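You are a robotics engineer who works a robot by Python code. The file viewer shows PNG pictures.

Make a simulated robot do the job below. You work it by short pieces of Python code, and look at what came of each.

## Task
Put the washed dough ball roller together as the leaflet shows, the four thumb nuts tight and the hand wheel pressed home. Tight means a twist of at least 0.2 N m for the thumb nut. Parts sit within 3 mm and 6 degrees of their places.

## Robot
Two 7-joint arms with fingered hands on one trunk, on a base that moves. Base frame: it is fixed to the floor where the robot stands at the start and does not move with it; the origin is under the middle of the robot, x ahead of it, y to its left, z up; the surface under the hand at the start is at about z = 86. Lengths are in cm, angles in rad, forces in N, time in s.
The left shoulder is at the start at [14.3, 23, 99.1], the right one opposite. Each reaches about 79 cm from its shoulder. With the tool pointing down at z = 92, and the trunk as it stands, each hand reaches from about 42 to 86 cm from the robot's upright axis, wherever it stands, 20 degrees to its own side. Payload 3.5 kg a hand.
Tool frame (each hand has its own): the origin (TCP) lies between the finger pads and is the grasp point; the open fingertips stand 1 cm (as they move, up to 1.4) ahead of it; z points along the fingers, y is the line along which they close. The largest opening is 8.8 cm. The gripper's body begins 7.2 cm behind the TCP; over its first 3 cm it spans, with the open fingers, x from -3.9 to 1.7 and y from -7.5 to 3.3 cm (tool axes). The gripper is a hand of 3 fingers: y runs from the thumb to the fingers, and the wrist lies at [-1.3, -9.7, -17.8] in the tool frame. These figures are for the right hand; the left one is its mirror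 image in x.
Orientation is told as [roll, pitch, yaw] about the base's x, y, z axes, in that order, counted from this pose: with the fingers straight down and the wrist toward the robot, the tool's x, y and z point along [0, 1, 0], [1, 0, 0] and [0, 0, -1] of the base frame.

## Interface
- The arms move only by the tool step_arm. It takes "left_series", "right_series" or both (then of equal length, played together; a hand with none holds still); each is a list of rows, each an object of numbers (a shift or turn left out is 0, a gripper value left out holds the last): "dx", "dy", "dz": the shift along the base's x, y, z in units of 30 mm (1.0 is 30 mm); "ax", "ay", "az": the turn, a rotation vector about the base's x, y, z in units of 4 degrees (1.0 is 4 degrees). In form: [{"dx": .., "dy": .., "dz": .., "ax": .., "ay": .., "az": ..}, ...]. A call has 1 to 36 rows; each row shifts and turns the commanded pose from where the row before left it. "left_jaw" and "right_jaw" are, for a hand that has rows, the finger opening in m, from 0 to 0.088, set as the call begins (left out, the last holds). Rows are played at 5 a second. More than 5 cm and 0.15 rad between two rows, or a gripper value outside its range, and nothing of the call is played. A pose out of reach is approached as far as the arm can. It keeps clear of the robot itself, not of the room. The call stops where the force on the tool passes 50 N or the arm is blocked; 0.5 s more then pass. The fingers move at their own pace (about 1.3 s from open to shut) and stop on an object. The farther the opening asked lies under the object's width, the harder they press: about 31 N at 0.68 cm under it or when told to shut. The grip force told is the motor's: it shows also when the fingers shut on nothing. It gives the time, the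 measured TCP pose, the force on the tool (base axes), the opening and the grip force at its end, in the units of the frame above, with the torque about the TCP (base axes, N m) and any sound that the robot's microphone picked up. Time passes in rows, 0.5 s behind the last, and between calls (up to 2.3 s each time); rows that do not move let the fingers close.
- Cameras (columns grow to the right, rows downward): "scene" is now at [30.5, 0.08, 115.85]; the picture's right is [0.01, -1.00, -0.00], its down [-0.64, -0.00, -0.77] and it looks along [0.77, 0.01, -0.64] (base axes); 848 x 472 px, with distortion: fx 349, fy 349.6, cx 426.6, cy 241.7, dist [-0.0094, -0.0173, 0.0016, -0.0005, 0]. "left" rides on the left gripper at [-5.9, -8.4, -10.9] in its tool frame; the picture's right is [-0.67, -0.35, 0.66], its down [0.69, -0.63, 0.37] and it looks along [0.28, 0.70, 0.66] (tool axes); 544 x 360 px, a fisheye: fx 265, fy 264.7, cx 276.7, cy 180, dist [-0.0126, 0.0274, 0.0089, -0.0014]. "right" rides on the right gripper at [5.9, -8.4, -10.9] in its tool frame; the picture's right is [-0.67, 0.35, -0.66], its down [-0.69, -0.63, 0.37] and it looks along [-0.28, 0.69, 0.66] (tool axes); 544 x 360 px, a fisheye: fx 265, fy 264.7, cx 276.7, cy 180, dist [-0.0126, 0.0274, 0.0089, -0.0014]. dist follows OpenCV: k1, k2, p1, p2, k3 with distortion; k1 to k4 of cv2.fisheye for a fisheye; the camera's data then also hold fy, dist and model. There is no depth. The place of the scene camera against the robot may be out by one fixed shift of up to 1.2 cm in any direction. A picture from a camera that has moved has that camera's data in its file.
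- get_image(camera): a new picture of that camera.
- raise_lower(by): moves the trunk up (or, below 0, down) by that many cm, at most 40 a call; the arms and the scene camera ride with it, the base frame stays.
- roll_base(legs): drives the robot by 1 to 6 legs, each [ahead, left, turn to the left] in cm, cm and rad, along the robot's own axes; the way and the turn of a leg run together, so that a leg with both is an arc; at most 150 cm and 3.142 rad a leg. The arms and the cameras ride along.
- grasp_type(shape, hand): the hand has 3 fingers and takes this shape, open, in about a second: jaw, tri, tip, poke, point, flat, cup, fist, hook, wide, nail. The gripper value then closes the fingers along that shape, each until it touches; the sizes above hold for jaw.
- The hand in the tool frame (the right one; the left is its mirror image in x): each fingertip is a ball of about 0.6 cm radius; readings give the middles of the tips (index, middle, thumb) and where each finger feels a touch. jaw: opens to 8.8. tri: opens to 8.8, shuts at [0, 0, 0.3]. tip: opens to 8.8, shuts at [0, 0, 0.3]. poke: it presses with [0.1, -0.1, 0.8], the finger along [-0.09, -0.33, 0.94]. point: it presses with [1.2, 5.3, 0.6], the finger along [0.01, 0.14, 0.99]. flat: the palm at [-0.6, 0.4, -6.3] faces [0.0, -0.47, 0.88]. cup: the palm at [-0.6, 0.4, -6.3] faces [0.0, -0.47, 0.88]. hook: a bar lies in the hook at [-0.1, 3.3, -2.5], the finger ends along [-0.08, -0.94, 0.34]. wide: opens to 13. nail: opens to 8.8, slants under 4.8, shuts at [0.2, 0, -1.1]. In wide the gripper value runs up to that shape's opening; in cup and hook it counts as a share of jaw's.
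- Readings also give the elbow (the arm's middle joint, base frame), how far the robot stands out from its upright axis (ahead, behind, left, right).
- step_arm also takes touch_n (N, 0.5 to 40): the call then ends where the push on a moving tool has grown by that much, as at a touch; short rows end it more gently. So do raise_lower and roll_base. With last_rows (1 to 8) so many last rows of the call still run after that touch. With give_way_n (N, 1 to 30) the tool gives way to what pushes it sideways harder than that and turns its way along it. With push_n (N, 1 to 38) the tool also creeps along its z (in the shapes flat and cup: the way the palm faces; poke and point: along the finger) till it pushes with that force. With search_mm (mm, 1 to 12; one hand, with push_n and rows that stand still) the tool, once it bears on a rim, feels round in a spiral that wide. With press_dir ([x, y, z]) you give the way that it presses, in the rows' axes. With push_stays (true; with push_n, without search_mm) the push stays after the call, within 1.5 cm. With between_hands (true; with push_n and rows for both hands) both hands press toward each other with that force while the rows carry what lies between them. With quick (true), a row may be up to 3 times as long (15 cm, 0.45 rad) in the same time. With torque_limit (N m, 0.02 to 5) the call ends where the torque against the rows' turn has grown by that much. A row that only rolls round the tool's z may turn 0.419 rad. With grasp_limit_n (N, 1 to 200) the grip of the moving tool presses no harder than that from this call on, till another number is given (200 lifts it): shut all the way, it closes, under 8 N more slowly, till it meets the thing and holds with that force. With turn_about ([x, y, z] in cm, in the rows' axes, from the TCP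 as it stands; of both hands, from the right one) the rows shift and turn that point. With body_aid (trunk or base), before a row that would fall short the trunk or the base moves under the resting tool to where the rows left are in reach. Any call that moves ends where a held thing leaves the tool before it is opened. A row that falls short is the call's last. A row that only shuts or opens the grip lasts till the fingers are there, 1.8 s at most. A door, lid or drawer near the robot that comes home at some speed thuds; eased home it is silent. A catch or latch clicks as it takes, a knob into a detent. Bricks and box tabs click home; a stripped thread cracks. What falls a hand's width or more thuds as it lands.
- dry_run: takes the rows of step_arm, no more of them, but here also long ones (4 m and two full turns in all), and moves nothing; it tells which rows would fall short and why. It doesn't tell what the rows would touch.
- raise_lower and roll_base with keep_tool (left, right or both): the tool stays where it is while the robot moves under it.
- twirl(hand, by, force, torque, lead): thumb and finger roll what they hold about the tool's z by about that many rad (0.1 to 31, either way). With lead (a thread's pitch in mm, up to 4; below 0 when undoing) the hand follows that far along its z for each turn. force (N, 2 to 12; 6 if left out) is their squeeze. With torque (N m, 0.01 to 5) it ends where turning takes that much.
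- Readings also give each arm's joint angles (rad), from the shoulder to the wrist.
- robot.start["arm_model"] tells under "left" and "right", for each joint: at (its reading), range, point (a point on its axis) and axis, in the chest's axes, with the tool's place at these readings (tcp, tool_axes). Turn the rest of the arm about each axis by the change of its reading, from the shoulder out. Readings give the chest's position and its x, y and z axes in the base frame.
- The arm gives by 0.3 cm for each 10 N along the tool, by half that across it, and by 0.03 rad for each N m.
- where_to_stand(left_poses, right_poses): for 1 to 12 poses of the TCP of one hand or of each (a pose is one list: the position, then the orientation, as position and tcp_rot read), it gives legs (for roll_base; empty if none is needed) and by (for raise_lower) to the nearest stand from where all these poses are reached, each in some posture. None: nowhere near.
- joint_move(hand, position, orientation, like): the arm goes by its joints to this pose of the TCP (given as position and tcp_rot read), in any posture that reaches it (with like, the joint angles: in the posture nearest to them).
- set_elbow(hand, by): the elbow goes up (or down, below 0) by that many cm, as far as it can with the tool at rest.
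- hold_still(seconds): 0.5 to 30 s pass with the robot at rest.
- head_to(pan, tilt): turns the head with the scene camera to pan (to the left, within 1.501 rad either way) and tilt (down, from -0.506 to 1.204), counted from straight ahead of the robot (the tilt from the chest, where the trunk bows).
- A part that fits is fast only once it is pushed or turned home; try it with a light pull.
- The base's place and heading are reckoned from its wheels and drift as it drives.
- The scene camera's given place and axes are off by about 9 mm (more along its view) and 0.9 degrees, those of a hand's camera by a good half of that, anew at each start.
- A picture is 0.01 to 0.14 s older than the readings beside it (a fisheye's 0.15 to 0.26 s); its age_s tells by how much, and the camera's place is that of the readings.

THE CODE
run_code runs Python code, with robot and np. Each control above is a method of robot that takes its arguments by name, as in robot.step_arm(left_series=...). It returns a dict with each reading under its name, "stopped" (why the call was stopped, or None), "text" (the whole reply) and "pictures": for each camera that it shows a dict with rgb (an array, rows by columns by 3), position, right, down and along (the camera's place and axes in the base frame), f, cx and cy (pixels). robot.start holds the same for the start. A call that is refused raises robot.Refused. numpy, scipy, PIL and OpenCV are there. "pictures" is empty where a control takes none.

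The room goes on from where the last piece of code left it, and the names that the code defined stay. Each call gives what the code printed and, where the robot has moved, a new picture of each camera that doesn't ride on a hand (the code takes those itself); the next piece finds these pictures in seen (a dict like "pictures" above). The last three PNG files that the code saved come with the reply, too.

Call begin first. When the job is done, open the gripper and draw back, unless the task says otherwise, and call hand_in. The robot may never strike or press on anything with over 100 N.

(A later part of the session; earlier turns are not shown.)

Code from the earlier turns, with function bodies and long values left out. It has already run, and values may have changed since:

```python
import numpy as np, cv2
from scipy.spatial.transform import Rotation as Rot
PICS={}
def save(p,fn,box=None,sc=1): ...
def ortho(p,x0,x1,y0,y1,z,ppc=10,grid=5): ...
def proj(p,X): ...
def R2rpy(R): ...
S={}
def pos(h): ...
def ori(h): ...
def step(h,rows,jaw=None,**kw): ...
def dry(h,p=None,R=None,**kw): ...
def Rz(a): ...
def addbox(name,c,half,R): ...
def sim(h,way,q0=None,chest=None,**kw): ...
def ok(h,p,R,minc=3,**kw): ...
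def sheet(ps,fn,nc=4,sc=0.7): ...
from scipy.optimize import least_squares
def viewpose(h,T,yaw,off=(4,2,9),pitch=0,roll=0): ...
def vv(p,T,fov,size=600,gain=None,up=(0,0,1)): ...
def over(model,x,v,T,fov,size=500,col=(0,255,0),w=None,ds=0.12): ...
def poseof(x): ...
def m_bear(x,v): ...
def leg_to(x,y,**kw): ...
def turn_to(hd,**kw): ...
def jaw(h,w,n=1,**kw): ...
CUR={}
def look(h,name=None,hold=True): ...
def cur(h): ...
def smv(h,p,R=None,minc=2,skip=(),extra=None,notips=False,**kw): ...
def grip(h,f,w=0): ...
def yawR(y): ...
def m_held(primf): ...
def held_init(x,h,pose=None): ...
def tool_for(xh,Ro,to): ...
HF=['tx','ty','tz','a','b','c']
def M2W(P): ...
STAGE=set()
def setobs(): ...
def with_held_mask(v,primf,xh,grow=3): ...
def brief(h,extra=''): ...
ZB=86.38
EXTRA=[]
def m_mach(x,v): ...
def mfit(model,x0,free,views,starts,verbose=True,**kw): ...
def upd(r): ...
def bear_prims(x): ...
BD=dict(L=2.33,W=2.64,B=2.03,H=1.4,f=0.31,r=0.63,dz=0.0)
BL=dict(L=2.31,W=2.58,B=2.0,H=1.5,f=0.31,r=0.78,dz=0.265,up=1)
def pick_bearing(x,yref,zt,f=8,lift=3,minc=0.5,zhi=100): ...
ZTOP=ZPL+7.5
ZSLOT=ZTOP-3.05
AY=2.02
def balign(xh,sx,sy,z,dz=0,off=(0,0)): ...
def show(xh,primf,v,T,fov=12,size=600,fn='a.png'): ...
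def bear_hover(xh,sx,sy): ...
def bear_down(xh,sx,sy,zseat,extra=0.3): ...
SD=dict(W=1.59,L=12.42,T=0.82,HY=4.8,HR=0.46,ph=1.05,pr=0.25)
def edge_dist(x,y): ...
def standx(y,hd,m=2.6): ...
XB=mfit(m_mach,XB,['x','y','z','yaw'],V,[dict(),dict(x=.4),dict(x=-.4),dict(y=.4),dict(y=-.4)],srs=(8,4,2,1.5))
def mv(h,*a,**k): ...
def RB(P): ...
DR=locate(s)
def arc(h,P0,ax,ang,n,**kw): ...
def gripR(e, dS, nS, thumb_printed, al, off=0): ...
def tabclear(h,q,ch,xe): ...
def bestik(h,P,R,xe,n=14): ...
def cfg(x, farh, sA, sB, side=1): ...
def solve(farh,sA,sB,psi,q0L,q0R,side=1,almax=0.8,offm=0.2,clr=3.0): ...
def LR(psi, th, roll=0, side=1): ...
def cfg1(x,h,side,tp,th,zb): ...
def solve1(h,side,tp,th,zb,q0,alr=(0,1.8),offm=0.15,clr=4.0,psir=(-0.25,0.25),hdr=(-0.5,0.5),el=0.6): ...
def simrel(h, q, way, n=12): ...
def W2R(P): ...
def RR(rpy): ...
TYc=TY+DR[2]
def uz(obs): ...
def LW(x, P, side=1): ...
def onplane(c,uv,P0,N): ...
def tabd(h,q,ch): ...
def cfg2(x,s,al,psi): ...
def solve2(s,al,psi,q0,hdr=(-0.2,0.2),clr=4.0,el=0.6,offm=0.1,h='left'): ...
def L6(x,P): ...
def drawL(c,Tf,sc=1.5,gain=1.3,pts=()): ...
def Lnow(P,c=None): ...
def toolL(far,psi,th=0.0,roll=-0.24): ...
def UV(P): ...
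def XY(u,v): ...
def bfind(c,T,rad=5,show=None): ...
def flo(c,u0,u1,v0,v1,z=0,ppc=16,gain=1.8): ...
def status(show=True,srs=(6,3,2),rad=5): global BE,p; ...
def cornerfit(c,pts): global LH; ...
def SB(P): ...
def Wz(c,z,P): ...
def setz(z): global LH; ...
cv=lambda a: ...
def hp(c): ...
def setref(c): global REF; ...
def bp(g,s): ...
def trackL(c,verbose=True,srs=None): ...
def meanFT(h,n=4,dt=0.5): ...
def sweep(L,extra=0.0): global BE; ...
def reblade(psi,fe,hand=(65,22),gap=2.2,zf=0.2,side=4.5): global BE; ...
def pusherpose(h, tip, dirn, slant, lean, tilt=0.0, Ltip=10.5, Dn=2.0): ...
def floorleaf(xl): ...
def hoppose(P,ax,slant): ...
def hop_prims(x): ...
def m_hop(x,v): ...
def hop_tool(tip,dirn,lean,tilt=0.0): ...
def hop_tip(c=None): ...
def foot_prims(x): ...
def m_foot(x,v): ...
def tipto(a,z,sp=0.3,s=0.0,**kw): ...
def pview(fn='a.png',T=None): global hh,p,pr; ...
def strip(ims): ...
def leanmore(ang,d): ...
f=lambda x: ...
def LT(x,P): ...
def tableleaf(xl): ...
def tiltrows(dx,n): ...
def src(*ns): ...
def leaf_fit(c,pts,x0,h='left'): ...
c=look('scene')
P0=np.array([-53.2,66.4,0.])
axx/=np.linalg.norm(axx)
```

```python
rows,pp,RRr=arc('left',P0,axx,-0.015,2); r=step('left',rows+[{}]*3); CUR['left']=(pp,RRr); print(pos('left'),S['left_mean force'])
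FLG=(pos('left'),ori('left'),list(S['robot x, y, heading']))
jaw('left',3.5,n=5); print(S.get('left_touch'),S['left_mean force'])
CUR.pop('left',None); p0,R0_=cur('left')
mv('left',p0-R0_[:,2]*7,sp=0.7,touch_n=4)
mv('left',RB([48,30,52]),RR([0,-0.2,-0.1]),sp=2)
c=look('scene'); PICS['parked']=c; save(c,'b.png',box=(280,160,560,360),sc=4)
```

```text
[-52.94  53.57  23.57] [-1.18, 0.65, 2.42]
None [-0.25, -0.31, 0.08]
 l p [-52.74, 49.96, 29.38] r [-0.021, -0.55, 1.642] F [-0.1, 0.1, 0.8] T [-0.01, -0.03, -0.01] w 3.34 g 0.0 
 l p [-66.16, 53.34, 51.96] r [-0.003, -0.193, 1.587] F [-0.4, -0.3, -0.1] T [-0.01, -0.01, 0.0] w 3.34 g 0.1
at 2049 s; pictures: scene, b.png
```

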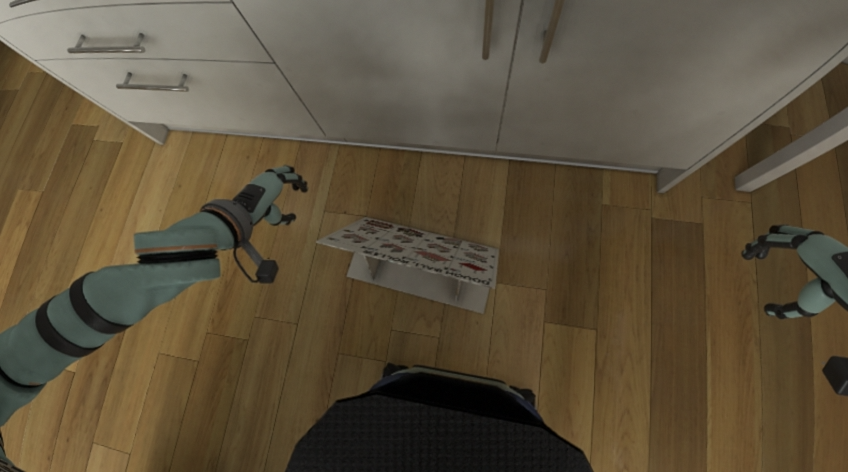

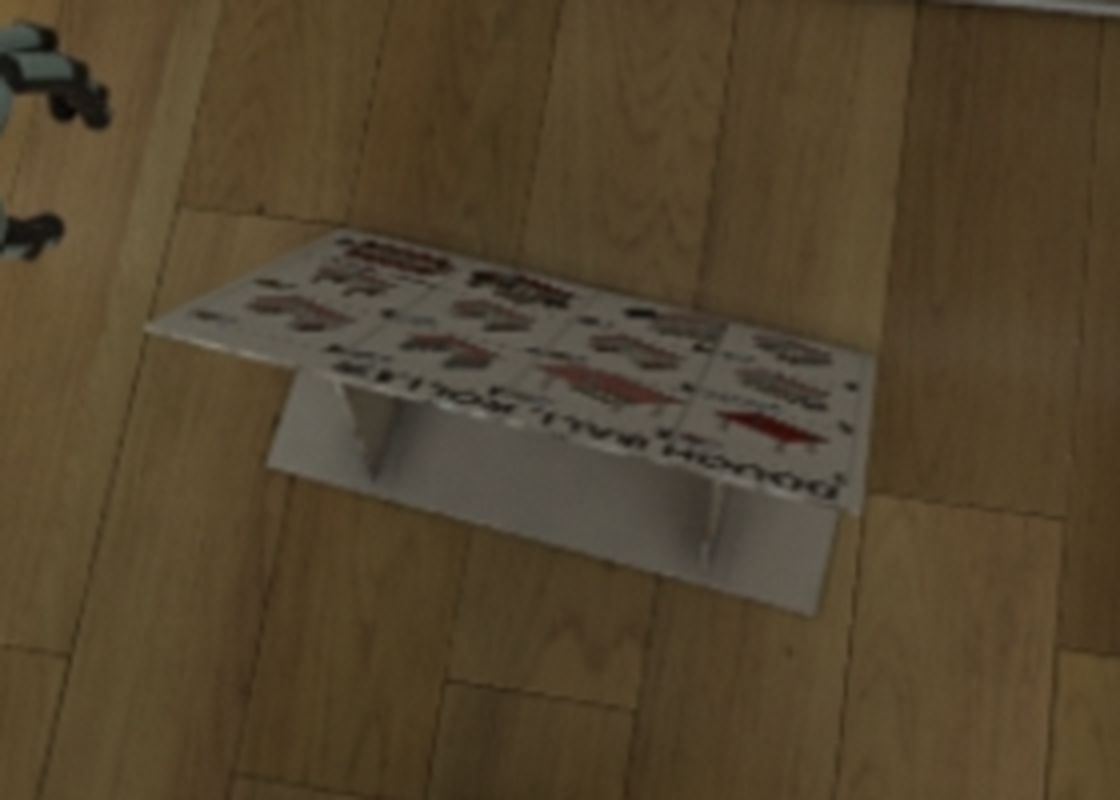

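```python
def cp(u,v,o=(280,160),s=4): return np.array([o[0]+(u+0.5)/s-0.5,o[1]+(v+0.5)/s-0.5])
pts=[((0,0,0),cp(337,229)),((42,0,0),cp(876,356)),((0,15,26.3),cp(147,328)),((42,15,26.3),cp(858,515)),((0,19.3,0),cp(268,466)),((42,19.3,0),cp(815,614))]
r=least_squares(lambda x:np.concatenate([proj(c,LW(x,P))[0]-uv for P,uv in pts]),[-74,66,0.]); XFL=r.x; print(XFL,r.fun.round(1)); floorleaf(XFL)
upd(robot.raise_lower(by=39)); CUR.clear(); print(S['trunk travel left (down, up)'])
brief('left'); brief('right')
mv('left',RB([40,32,115]),RR([0,0,-0.2]),sp=3,quiet=True); mv('right',RB([42,-30,115]),RR([0,0,0.3]),sp=3,quiet=True)
turn_to(TYc); leg_to(*XY(0,0)); CUR.clear()
upd(robot.head_to(pan=0,tilt=0.85)); print(S['robot x, y, heading'],S['stands out'])
```

```text
[-74.42  66.29   0.02] [ 1.8  0.6 -0.5  0.5 -0.8 -0.4  0.3 -1.2 -0.3  0.5 -0.2  0.6]
[-39.5, 5.9]
 l p [-66.04, 53.13, 90.64] r [-0.003, -0.193, 1.587] F [-0.2, -0.2, 0.5] T [0.01, 0.0, 0.0] w 3.34 g 0.2 
 r p [-4.23, 56.25, 99.24] r [0.01, 0.058, 1.886] F [0.6, -1.0, 0.3] T [0.03, -0.04, -0.02] w 4.93 g 0.0 
[-0.09, -0.59, 0.133] [48.2, 25.7, 60.1, 59.5]
at 2066 s; pictures: scene
```

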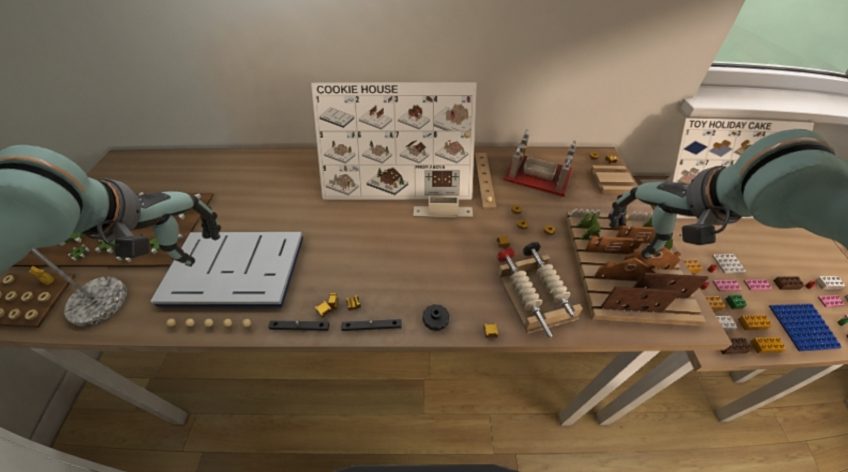

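```python
c=look('scene')
im=ortho(c,35,110,-50,40,86.8,12,5)
for P in [(79.7,-15.1),(74.2,-16.2),(73.3,-22.8),(44.6,3.3),(43.2,-8.2),(67.7,-11.1),(46,21.3),(41.2,16.5),(39,31.5),(44.4,27),(107,-40)]:
    cv2.circle(im,(int((40-P[1])*12),int((110-P[0])*12)),3,(255,0,255),-1)
save(im,'a.png')
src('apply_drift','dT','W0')
print(DR)
```

```text
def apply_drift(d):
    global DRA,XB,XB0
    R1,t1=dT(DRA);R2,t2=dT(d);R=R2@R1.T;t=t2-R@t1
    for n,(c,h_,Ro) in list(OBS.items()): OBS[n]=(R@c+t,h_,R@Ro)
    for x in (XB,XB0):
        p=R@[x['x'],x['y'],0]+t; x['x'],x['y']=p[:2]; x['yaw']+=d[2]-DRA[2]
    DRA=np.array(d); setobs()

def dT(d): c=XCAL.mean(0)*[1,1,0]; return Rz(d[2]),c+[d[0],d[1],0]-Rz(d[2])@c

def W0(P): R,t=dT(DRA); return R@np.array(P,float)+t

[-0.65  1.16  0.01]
at 2066 s; pictures: scene, a.png
```

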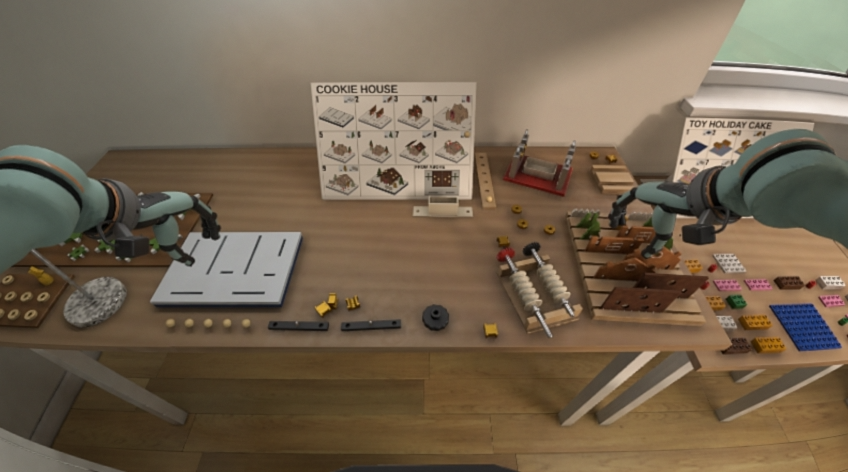

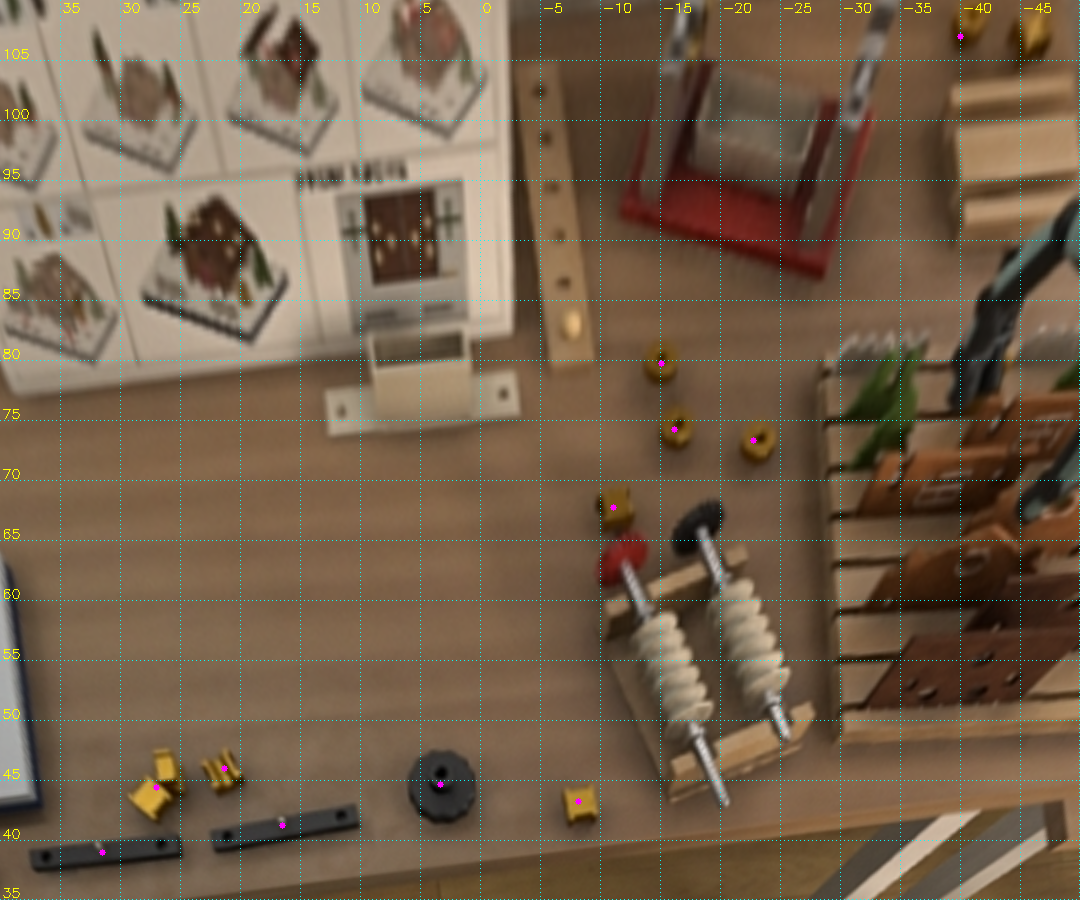

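```python
H='right'
print(dry('left',RB([26,44,122]),RR([0,0,0.1])))
mv('left',RB([26,44,122]),RR([0,0,0.1]),sp=3,quiet=True); mv('right',RB([46,-18,130]),RR([0,0,0.2]),sp=3,quiet=True)
leg_to(12,-28); turn_to(0.87); print(standx(-28,0.87,2.7))
leg_to(standx(-28,0.87,2.7),-28); CUR.clear()
upd(robot.raise_lower(by=-20)); CUR.clear()
upd(robot.head_to(pan=-0.45,tilt=0.8))
print(S['robot x, y, heading'],S['trunk travel left (down, up)'],S['stands out'],edge_dist(*S['robot x, y, heading'][:2])); brief('left'); brief('right')
```

```text
every row is in reach
left fingertips at the last pose, as now bent (base frame): [[22.2, 46.3, 121.6], [22.0, 47.6, 121.6], [17.3, 45.9, 121.7]]
20.331992786920626
[20.82, -28.18, 0.869] [-19.3, 26.1] [52.2, 25.9, 56.1, 53.2] 21.651808309403766
 l p [3.64, 20.0, 101.87] r [0.003, -0.002, 0.972] F [1.2, -0.6, -0.4] T [0.03, 0.0, -0.01] w 3.36 g 0.0 
 r p [64.54, -4.54, 109.92] r [-0.004, -0.005, 1.073] F [0.7, -0.5, 0.5] T [-0.02, 0.0, 0.0] w 4.93 g 0.0
at 2082 s; pictures: scene
```

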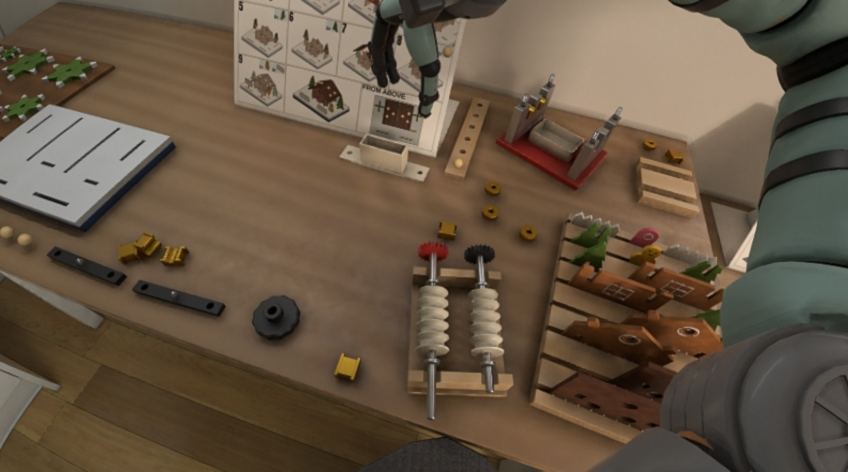

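```python
T=np.array([45.3,25,86.8]); V=[]
for yw,off in ((0.6,(3,3,8)),(1.6,(3,3,8))):
    P,R=viewpose('right',T,yw,off); print(P,ok('right',P,R,1.5))
    smv('right',P,R,minc=1.5,sp=2.5,quiet=True); V.append(look('right'))
sheet([vv(v,T,14,650) for v in V],'a.png',2,1)
print(BL,BD,SD)
```

```text
[44.52 20.83 94.8 ] (True, ((8.1, 'table', 'tip'), np.float64(0.0), np.float64(0.33)), 'every row is in reach')
[48.39 22.09 94.8 ] (True, ((8.1, 'table', 'tip'), np.float64(0.0), np.float64(0.61)), 'every row is in reach')
{'L': 2.31, 'W': 2.58, 'B': 2.0, 'H': 1.5, 'f': 0.31, 'r': 0.78, 'dz': 0.265, 'up': 1} {'L': 2.33, 'W': 2.64, 'B': 2.03, 'H': 1.4, 'f': 0.31, 'r': 0.63, 'dz': 0.0} {'W': 1.59, 'L': 12.42, 'T': 0.82, 'HY': 4.8, 'HR': 0.46, 'ph': 1.05, 'pr': 0.25}
at 2090 s; pictures: scene, a.png
```

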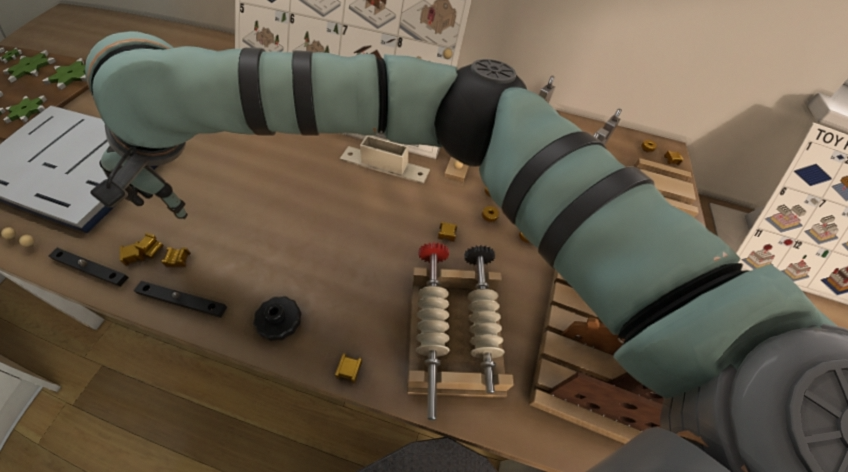

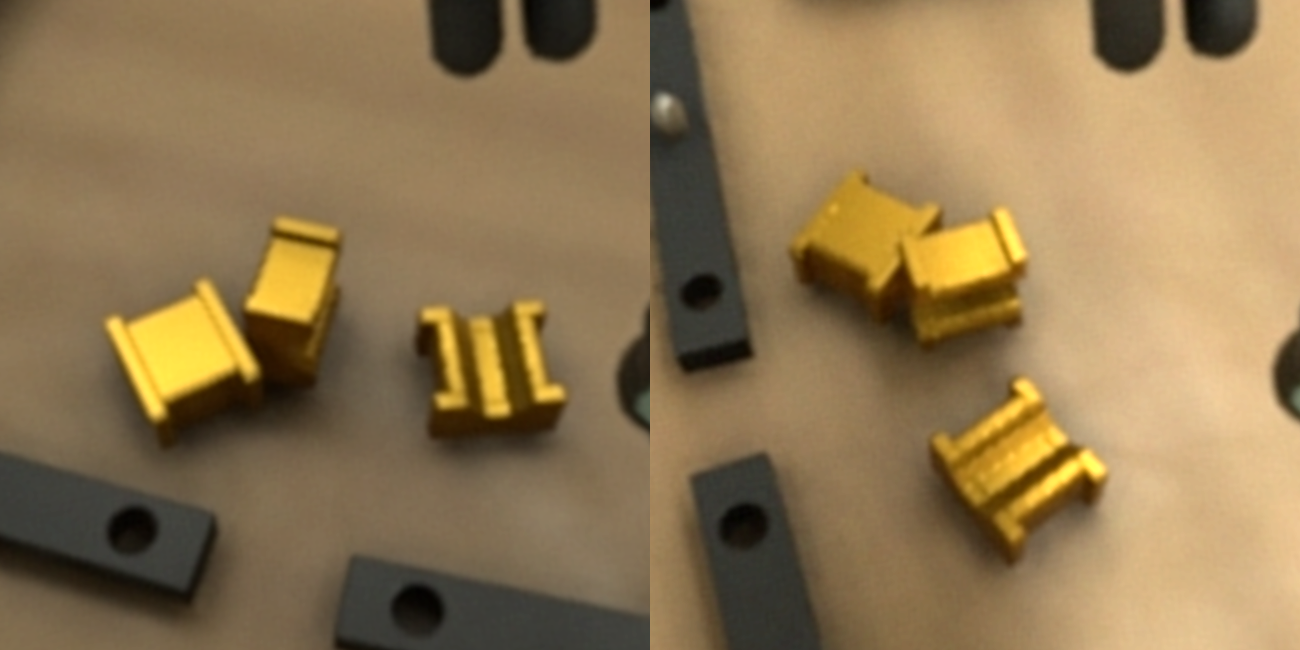

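```python
st=[dict(),dict(x=.3),dict(x=-.3),dict(y=.3),dict(y=-.3)]
xa=mfit(m_bear,dict(BL,x=45.9,y=21.4,z=86.03,yaw=0.48),['x','y','yaw'],V,st+[dict(yaw=.15),dict(yaw=-.15)],srs=(5,2.5,1.5),ds=0.15)
xu=mfit(m_bear,dict(BD,up=0,x=43.6,y=27.4,z=86.03,yaw=-0.6),['x','y','yaw'],V,st+[dict(yaw=a) for a in (-.4,-.2,.2,.4)],srs=(5,2.5,1.5),ds=0.15)
# standing: local z (groove side) -> world -y ; local y -> world z
xs=mfit(m_bear,dict(BL,x=45.7,y=27,z=86.03+1.29,yaw=0.15,rx=np.pi/2),['x','y','yaw'],V,st+[dict(yaw=a) for a in (-.2,.2)]+[dict(x=.5,y=-.3),dict(x=-.5,y=-.3)],srs=(5,2.5,1.5),ds=0.15)
ims=[]
for v in V:
    w=over(m_bear,xa,v,T,14,650); w=over(m_bear,xu,v,T,14,w=w,col=(255,0,0)); w=over(m_bear,xs,v,T,14,w=w,col=(0,0,255)); ims.append(w)
sheet(ims,'a.png',2,1)
print(XB,STAGE,EXTRA,ZB)
```

```text
{'x': 45.551, 'y': 21.499, 'yaw': 0.475} med 0.25 n 364 in 0.79
{'x': 43.305, 'y': 27.431, 'yaw': -0.696} med 0.21 n 354 in 0.83
{'x': 45.126, 'y': 26.526, 'yaw': 0.101} med 0.43 n 306 in 0.58
{'x': np.float64(96.78700288076796), 'y': np.float64(-22.03259041042283), 'z': 86.37623130382119, 'yaw': np.float64(-1.865165994318788), 'BL': 17.931856073020896, 'BW': 13.315371491554279, 'BT': 0.9473294233028685, 'SX': 6.772155655746529, 'SY': 4.77843935106228, 'SH': 10.707354229688224, 'SR': 0.371967359397856, 'r1': 2.8534513088314424, 'r2': 1.3722472864143842, 'RX': 4.559946737525056, 'RY': 2.8722521230954823, 'rw': 0.3, 'rh': 0.25, '_med': 0.4515945186715148, '_n': 787, '_in': 0.6302414231257941, '_sd': {'x': 0.013, 'y': 0.017, 'z': 0.028, 'yaw': 0.002}} {1, -1} [{'t': 'b', 'lo': array([-7.93,  0.72,  5.52]), 'hi': array([-5.63,  3.32,  7.02]), 'occ': 1}, {'t': 'b', 'lo': array([-7.93, -3.32,  5.52]), 'hi': array([-5.63, -0.72,  7.02]), 'occ': 1}] 86.38
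at 2090 s; pictures: a.png
```

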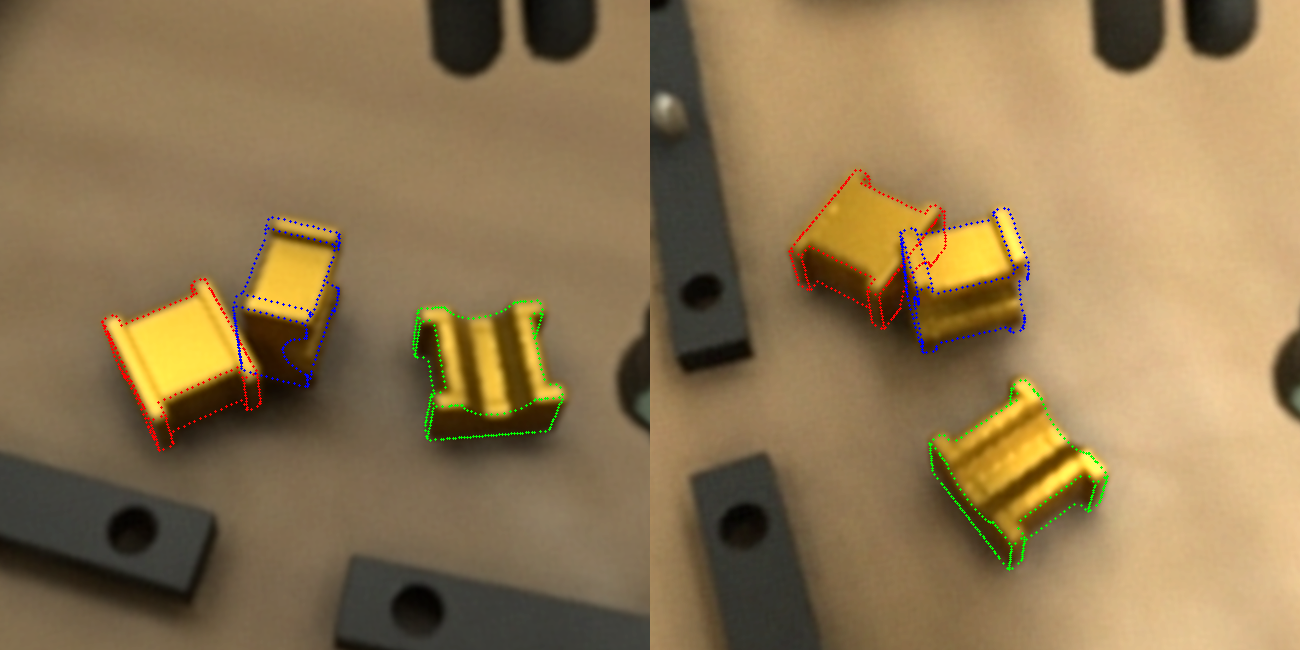

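```python
print(S['right_shape'])
xh=pick_bearing(xa,0.5,86.98,f=9,lift=2,zhi=95)
```

```text
tri
{'x': 45.545, 'y': 21.485, 'yaw': 0.48} med 0.25 n 158 in 0.80
 r p [45.49, 21.59, 87.03] r [0.0, -0.002, 0.475] F [0.2, 0.2, 0.1] T [-0.02, 0.0, -0.01] w 3.36 g 0.1 STOP: stopped in row 6 (right hand): the force on the tool changed by as much as was asked
at 2097 s; pictures: scene, a.png
```

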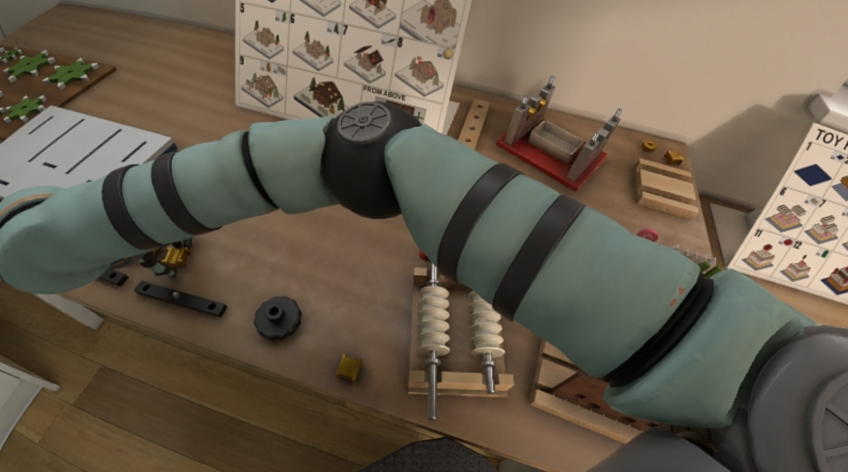

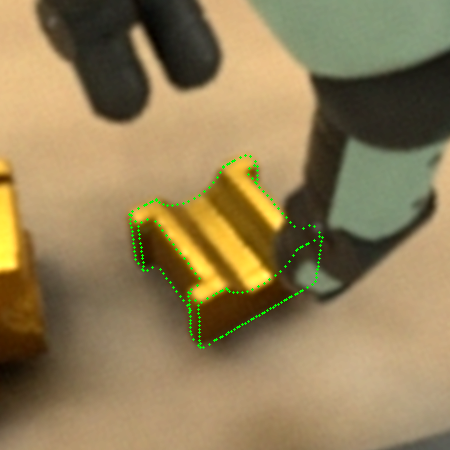

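```python
xa=dict(xa,x=45.545,y=21.485,yaw=0.48)
CUR.pop('right',None); print(meanFT('right',1),S.get('right_touch'),pos('right'))
xh=held_init(xa,H); grip(H,9); print(S.get('right_touch'),S['right_mean force'])
mv(H,d=[0,0,1],sp=0.25,quiet=True); mv(H,d=[0,0,1],sp=0.5,quiet=True)
def heldfit(xh,primf=bear_prims,ds=0.1,fov=6,prior=None,fn='a.png'):
    v=look(H); xh=mfit(m_held(primf),xh,HF,[v],[dict(),dict(ty=-.15),dict(ty=-.3),dict(ty=-.15,c=.08),dict(ty=-.15,c=-.08)],srs=(4,2,1.5),ds=ds,prior=prior or dict(tz=0.08,a=.06,b=.06,c=.15))
    print(S[H+'_mean force'],S[H+'_gripper_force'],S[H+'_gripper_width'],S[H+'_fingertips'],S.get(H+'_touch'))
    w=over(m_held(primf),xh,v,v['tcp'],fov,500)
    if fn: save(w,fn)
    return xh,v
xh,v=heldfit(xh)
```

```text
(array([-0.25, -0.42, -0.03]), array([0.  , 0.  , 0.01])) None [45.49 21.59 87.03]
 r p [45.49, 21.59, 87.02] r [0.0, -0.002, 0.475] F [0.0, -0.1, 0.2] T [0.0, 0.0, 0.0] w 1.85 g 9.2 
   tips [[0.67, 1.4, 0.25], [-0.68, 1.46, 0.31], [-0.07, -1.63, 0.24]]
[[0.68, 1.11, 0.3], [-0.68, 1.09, 0.3], [0.07, -1.21, 0.23]] [-0.2, 0.05, -0.26]
{'tx': 0.08, 'ty': -0.123, 'tz': 1.024, 'a': -0.023, 'b': 0.067, 'c': -0.021} med 0.24 n 96 in 0.81
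[-0.18, 0.16, -0.51] 9.1 1.85 [[0.67, 1.4, 0.25], [-0.68, 1.46, 0.31], [-0.07, -1.63, 0.24]] [[0.69, 1.1, 0.33], [-0.71, 1.16, 0.28], [0.07, -1.19, 0.39]]
at 2102 s; pictures: scene, a.png
```

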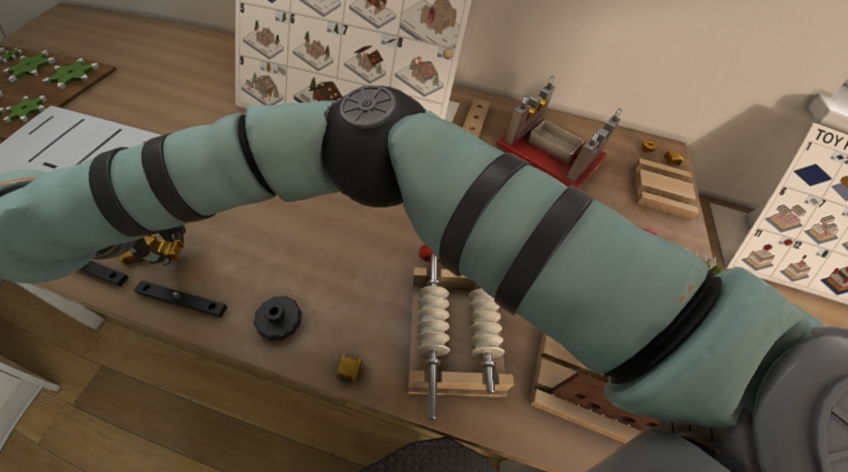

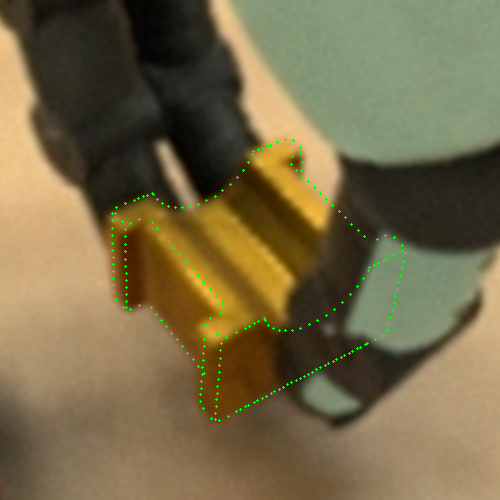

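```python
def carry(way,sp=1.5,minc=0.8):
    for P,yw in way:
        smv(H,P,yawR(yw),sp=sp,asp=0.06,minc=minc,quiet=True)
        if S[H+'_gripper_width']<0.5: raise RuntimeError('lost')
addbox('hop',[76.77,5.03,88.3],[4,1.5,2.3],Rz(-1.465))
print(sim(H,[(np.array([55,17,89.]),yawR(0.6)),(np.array([66,2,89.5]),yawR(1.1)),(np.array([72,-7,93]),yawR(1.2)),(np.array([85,-22,97]),yawR(1.27)),(np.array([87,-26,100.5]),yawR(1.27))],w=2)[0])
carry([([55,17,89.],0.6),([66,2,89.5],1.1)])
xh,v=heldfit(xh)
```

```text
[((2.3, 'table', 'tip'), np.float64(0.0), np.float64(0.56)), ((2.4, 'table', 'tip'), np.float64(0.0), np.float64(0.46)), ((3.7, 'table', 'tip'), np.float64(0.0), np.float64(0.35)), ((4.7, 'pl1', 'tip'), np.float64(0.0), np.float64(0.37)), ((3.8, 'stud1-1', 'tip'), np.float64(0.0), np.float64(0.38))]
{'tx': 0.069, 'ty': -0.11, 'tz': 1.059, 'a': -0.029, 'b': -0.003, 'c': 0.007} med 0.17 n 106 in 0.81
[0.2, -0.11, -0.11] 9.2 1.77 [[0.75, 1.49, 0.41], [-0.84, 1.52, 0.35], [-0.07, -1.63, 0.24]] [[0.74, 1.09, 0.41], [-0.82, 1.08, 0.3], [-0.09, -1.22, 0.32]]
at 2108 s; pictures: scene, a.png
```

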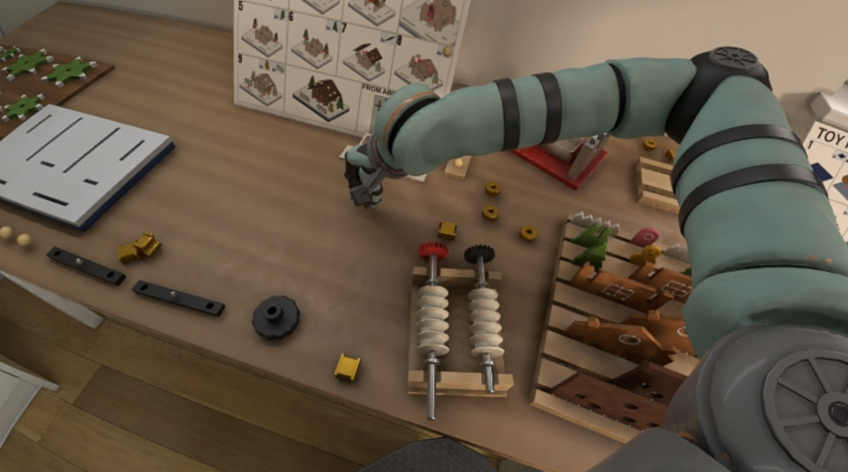

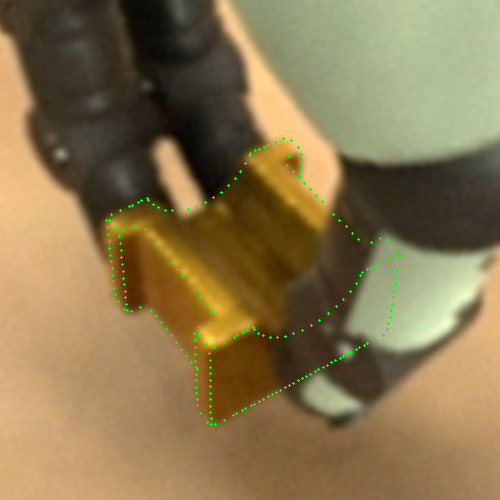

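```python
carry([([72,-7,93],1.2),([85,-22,97],1.27),([87,-26,100.5],1.27)],sp=1.5)
P,R=tool_for(xh,poseof(XB)[0]@Rz(np.pi),M2W([6.78,AY,ZTOP+1.0])); print(P,R2rpy(R))
smv(H,[P[0],P[1],100.5],R,minc=1,quiet=True)
v=look(H)
XBn=mfit(m_mach,dict(XB,z=ZB),['x','y','z','yaw'],[with_held_mask(v,bear_prims,xh)],[dict(),dict(x=.4),dict(x=-.4),dict(y=.4),dict(y=-.4)],srs=(6,3,1.5),prior=dict(z=0.04))
XB=XBn; setobs(); show(xh,bear_prims,v,M2W([3,0,5]),26,800)
```

```text
[ 96.86 -28.99  97.  ] [0.   0.03 1.28]
{'x': 95.978, 'y': -21.961, 'z': 86.379, 'yaw': -1.866} med 0.40 n 886 in 0.66
at 2118 s; pictures: scene, a.png
```

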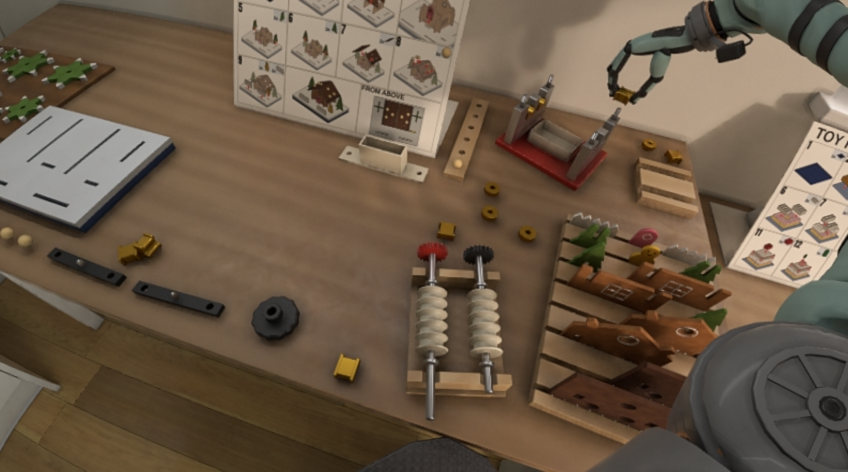

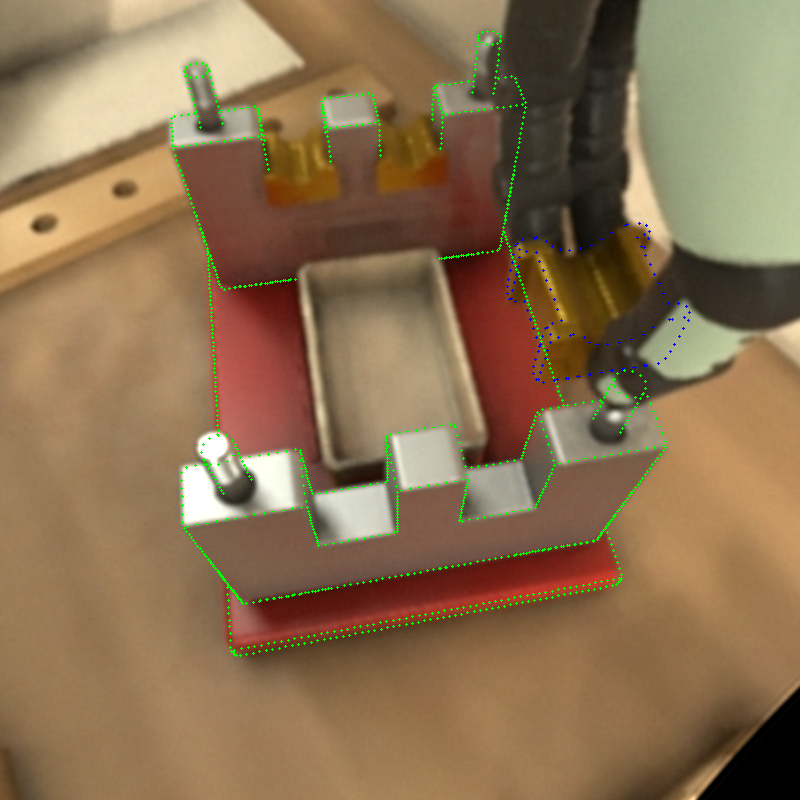

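```python
xh,v=heldfit(xh,fn='b.png')
xh,v=bear_hover(xh,1,1)
v=look(H); show(xh,bear_prims,v,M2W([6.78,AY,ZTOP]),10,600)
```

```text
{'tx': 0.088, 'ty': -0.151, 'tz': 1.056, 'a': -0.044, 'b': -0.002, 'c': 0.007} med 0.27 n 114 in 0.78
[-0.05, -0.29, -0.76] 8.7 1.72 [[0.7, 1.4, 0.38], [-0.68, 1.42, 0.29], [-0.03, -1.72, 0.23]] [[0.66, 1.05, 0.46], [-0.69, 1.15, 0.28], [0.02, -1.3, 0.33]]
held [0.321, -0.446, 1.035, 0.042, 0.101, 0.012] in 0.68 n 116 | base [95.844, -22.049, 86.375, -1.866] in 0.66 n 753 F [0.31, -0.25, -0.7]
  in machine frame [7.07 1.8  9.53] [-0.1  -0.09 -0.  ]
held [0.093, -0.173, 1.048, -0.036, 0.003, 0.006] in 0.81 n 106 | base [95.75, -22.126, 86.379, -1.865] in 0.64 n 756 F [0.45, 0.14, -0.41]
  in machine frame [6.4  2.21 8.99] [0.1  0.08 0.  ]
at 2123 s; pictures: scene, b.png, a.png
```

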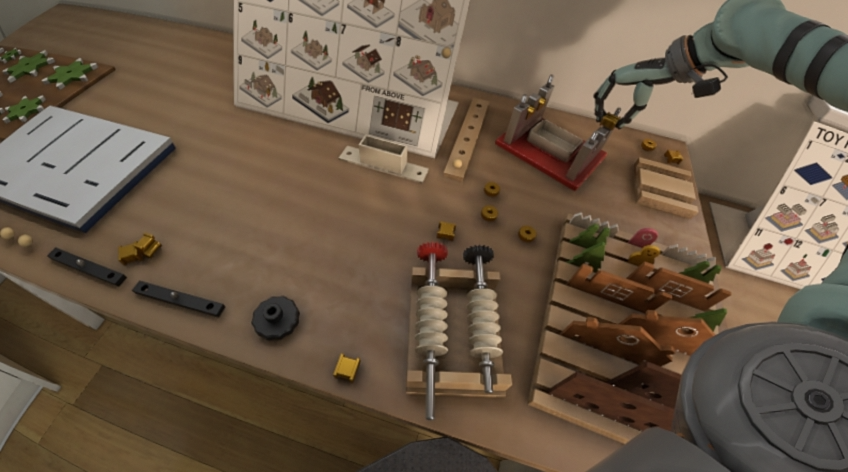

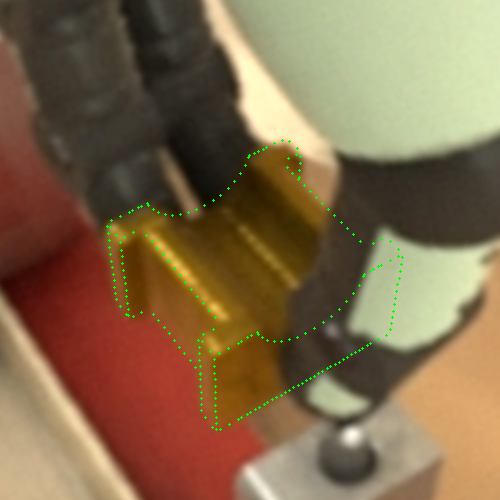

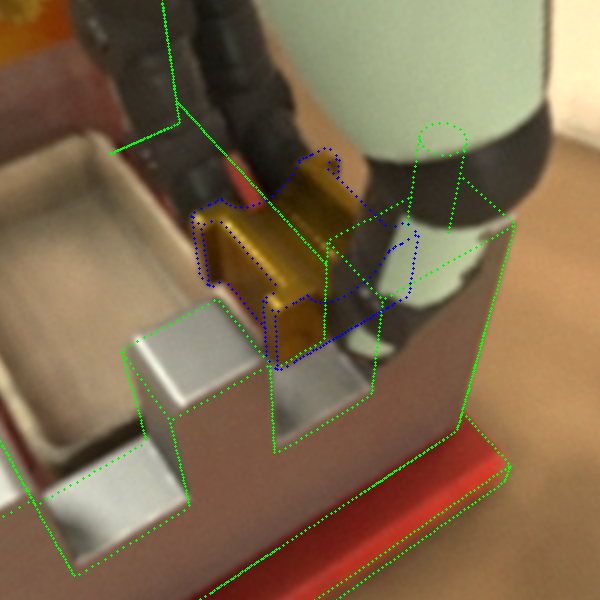

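```python
xh,v,P,R=balign(xh,1,1,ZTOP+0.25)
xh=bear_down(xh,1,1,ZSLOT)
```

```text
held [0.199, -0.191, 1.064, -0.037, 0.074, 0.0] in 0.76 n 111 | base [95.875, -21.977, 86.378, -1.864] in 0.65 n 758 F [-0.35, -0.13, -0.73]
  in machine frame [6.92 1.9  8.86] [-0.07 -0.    0.01]
 r p [96.08, -28.8, 95.93] r [-0.067, 0.034, 1.272] F [0.9, -1.1, 1.1] T [-0.01, 0.01, 0.02] w 1.88 g 9.1 STOP: stopped in row 8 (right hand): the force on the tool changed by as much as was asked
held [0.133, -0.121, 1.086, -0.025, 0.053, 0.012] in 0.74 n 92 | base [95.88, -21.999, 86.366, -1.867] in 0.66 n 756 F [0.35, -0.4, 0.79]
  in machine frame [6.57 2.1  8.38] [ 0.01 -0.01 -0.01]
seat 5.5200000000000005
at 2127 s; pictures: scene, a.png
```

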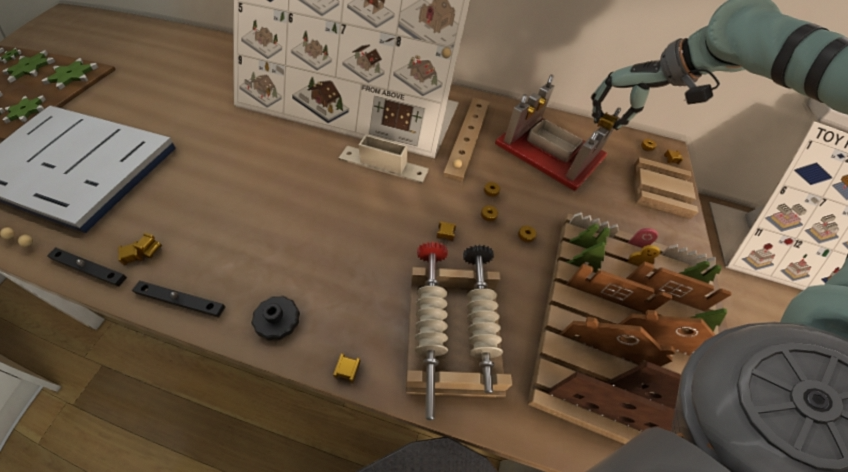

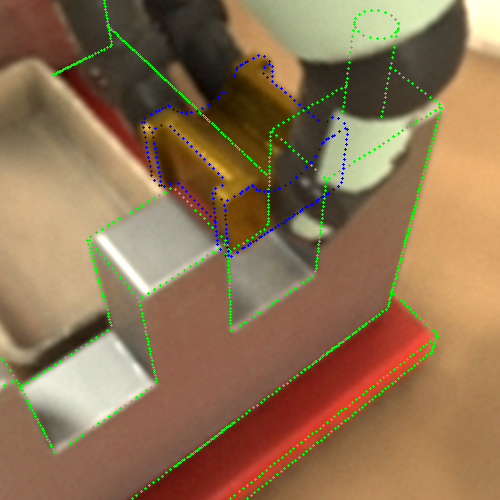

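```python
Rm=poseof(XB)[0]
CUR.pop(H,None)
p0,R0_=cur(H)
mv(H,p0+Rm@[0.16,-0.04,0.05],Rot.from_rotvec(Rm@[0,0,0]).as_matrix()@R0_,sp=0.1,quiet=True); print(meanFT(H,1))
r=mv(H,d=[0,0,-1.0],sp=0.08,touch_n=2.5); print(meanFT(H,1))
xh,v,P,R=balign(xh,1,1,ZSLOT,None); show(xh,bear_prims,v,M2W([6.78,AY,7.5]),10,500)
```

```text
(array([1.13, 0.21, 0.77]), array([-0.05,  0.  ,  0.  ]))
 r p [96.11, -28.96, 94.67] r [-0.067, 0.034, 1.272] F [-0.3, -0.2, -0.8] T [-0.02, -0.03, -0.03] w 1.94 g 8.9 
(array([-0.27, -0.38, -0.33]), array([-0.03,  0.02, -0.02]))
held [0.117, -0.135, 1.104, -0.02, 0.017, 0.022] in 0.81 n 98 | base [95.916, -21.987, 86.376, -1.865] in 0.65 n 727 F [-0.02, -0.07, -0.68]
  in machine frame [6.79 2.06 7.21] [ 0.05 -0.01 -0.02]
at 2132 s; pictures: scene, a.png
```

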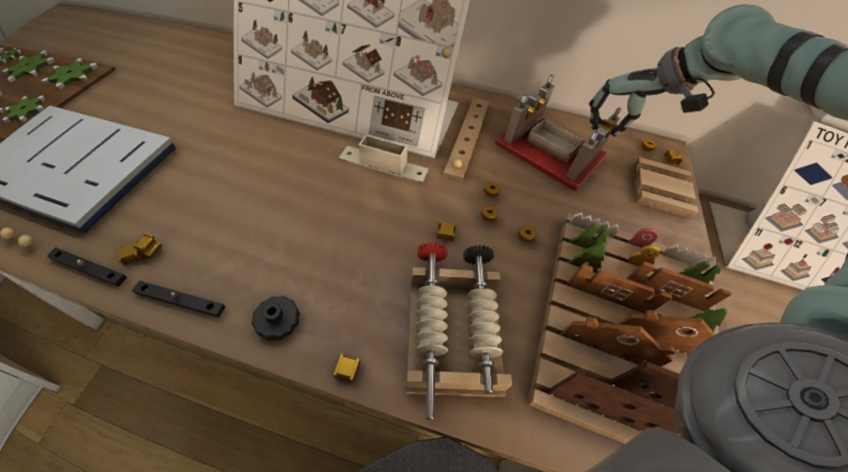

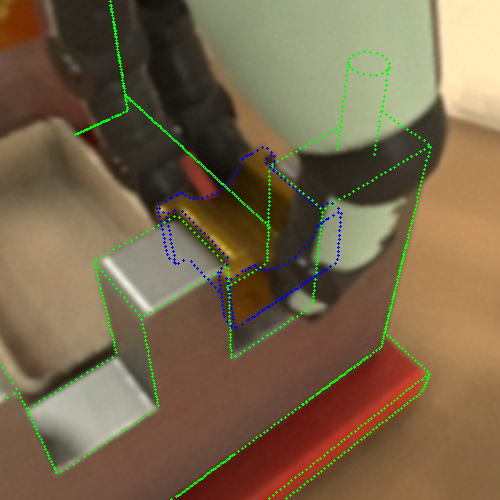

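```python
r=mv(H,d=[0,0,-2.0],sp=0.12,touch_n=3); print(meanFT(H,1))
xh,v,P,R=balign(xh,1,1,ZSLOT,None); show(xh,bear_prims,v,M2W([6.78,AY,7]),10,500)
```

```text
r p [96.04, -28.92, 93.0] r [-0.067, 0.034, 1.272] F [-0.2, -0.7, 0.8] T [0.0, -0.01, 0.01] w 1.89 g 9.1 STOP: stopped in row 17 (right hand): the force on the tool changed by as much as was asked
(array([0.05, 0.09, 0.46]), array([ 0.02,  0.  , -0.02]))
held [-0.003, -0.083, 1.115, -0.034, 0.018, 0.021] in 0.84 n 87 | base [95.97, -21.945, 86.353, -1.865] in 0.59 n 696 F [-0.54, -0.35, 0.99]
  in machine frame [6.75 2.15 5.55] [ 0.05 -0.   -0.02]
at 2137 s; pictures: scene, a.png
```

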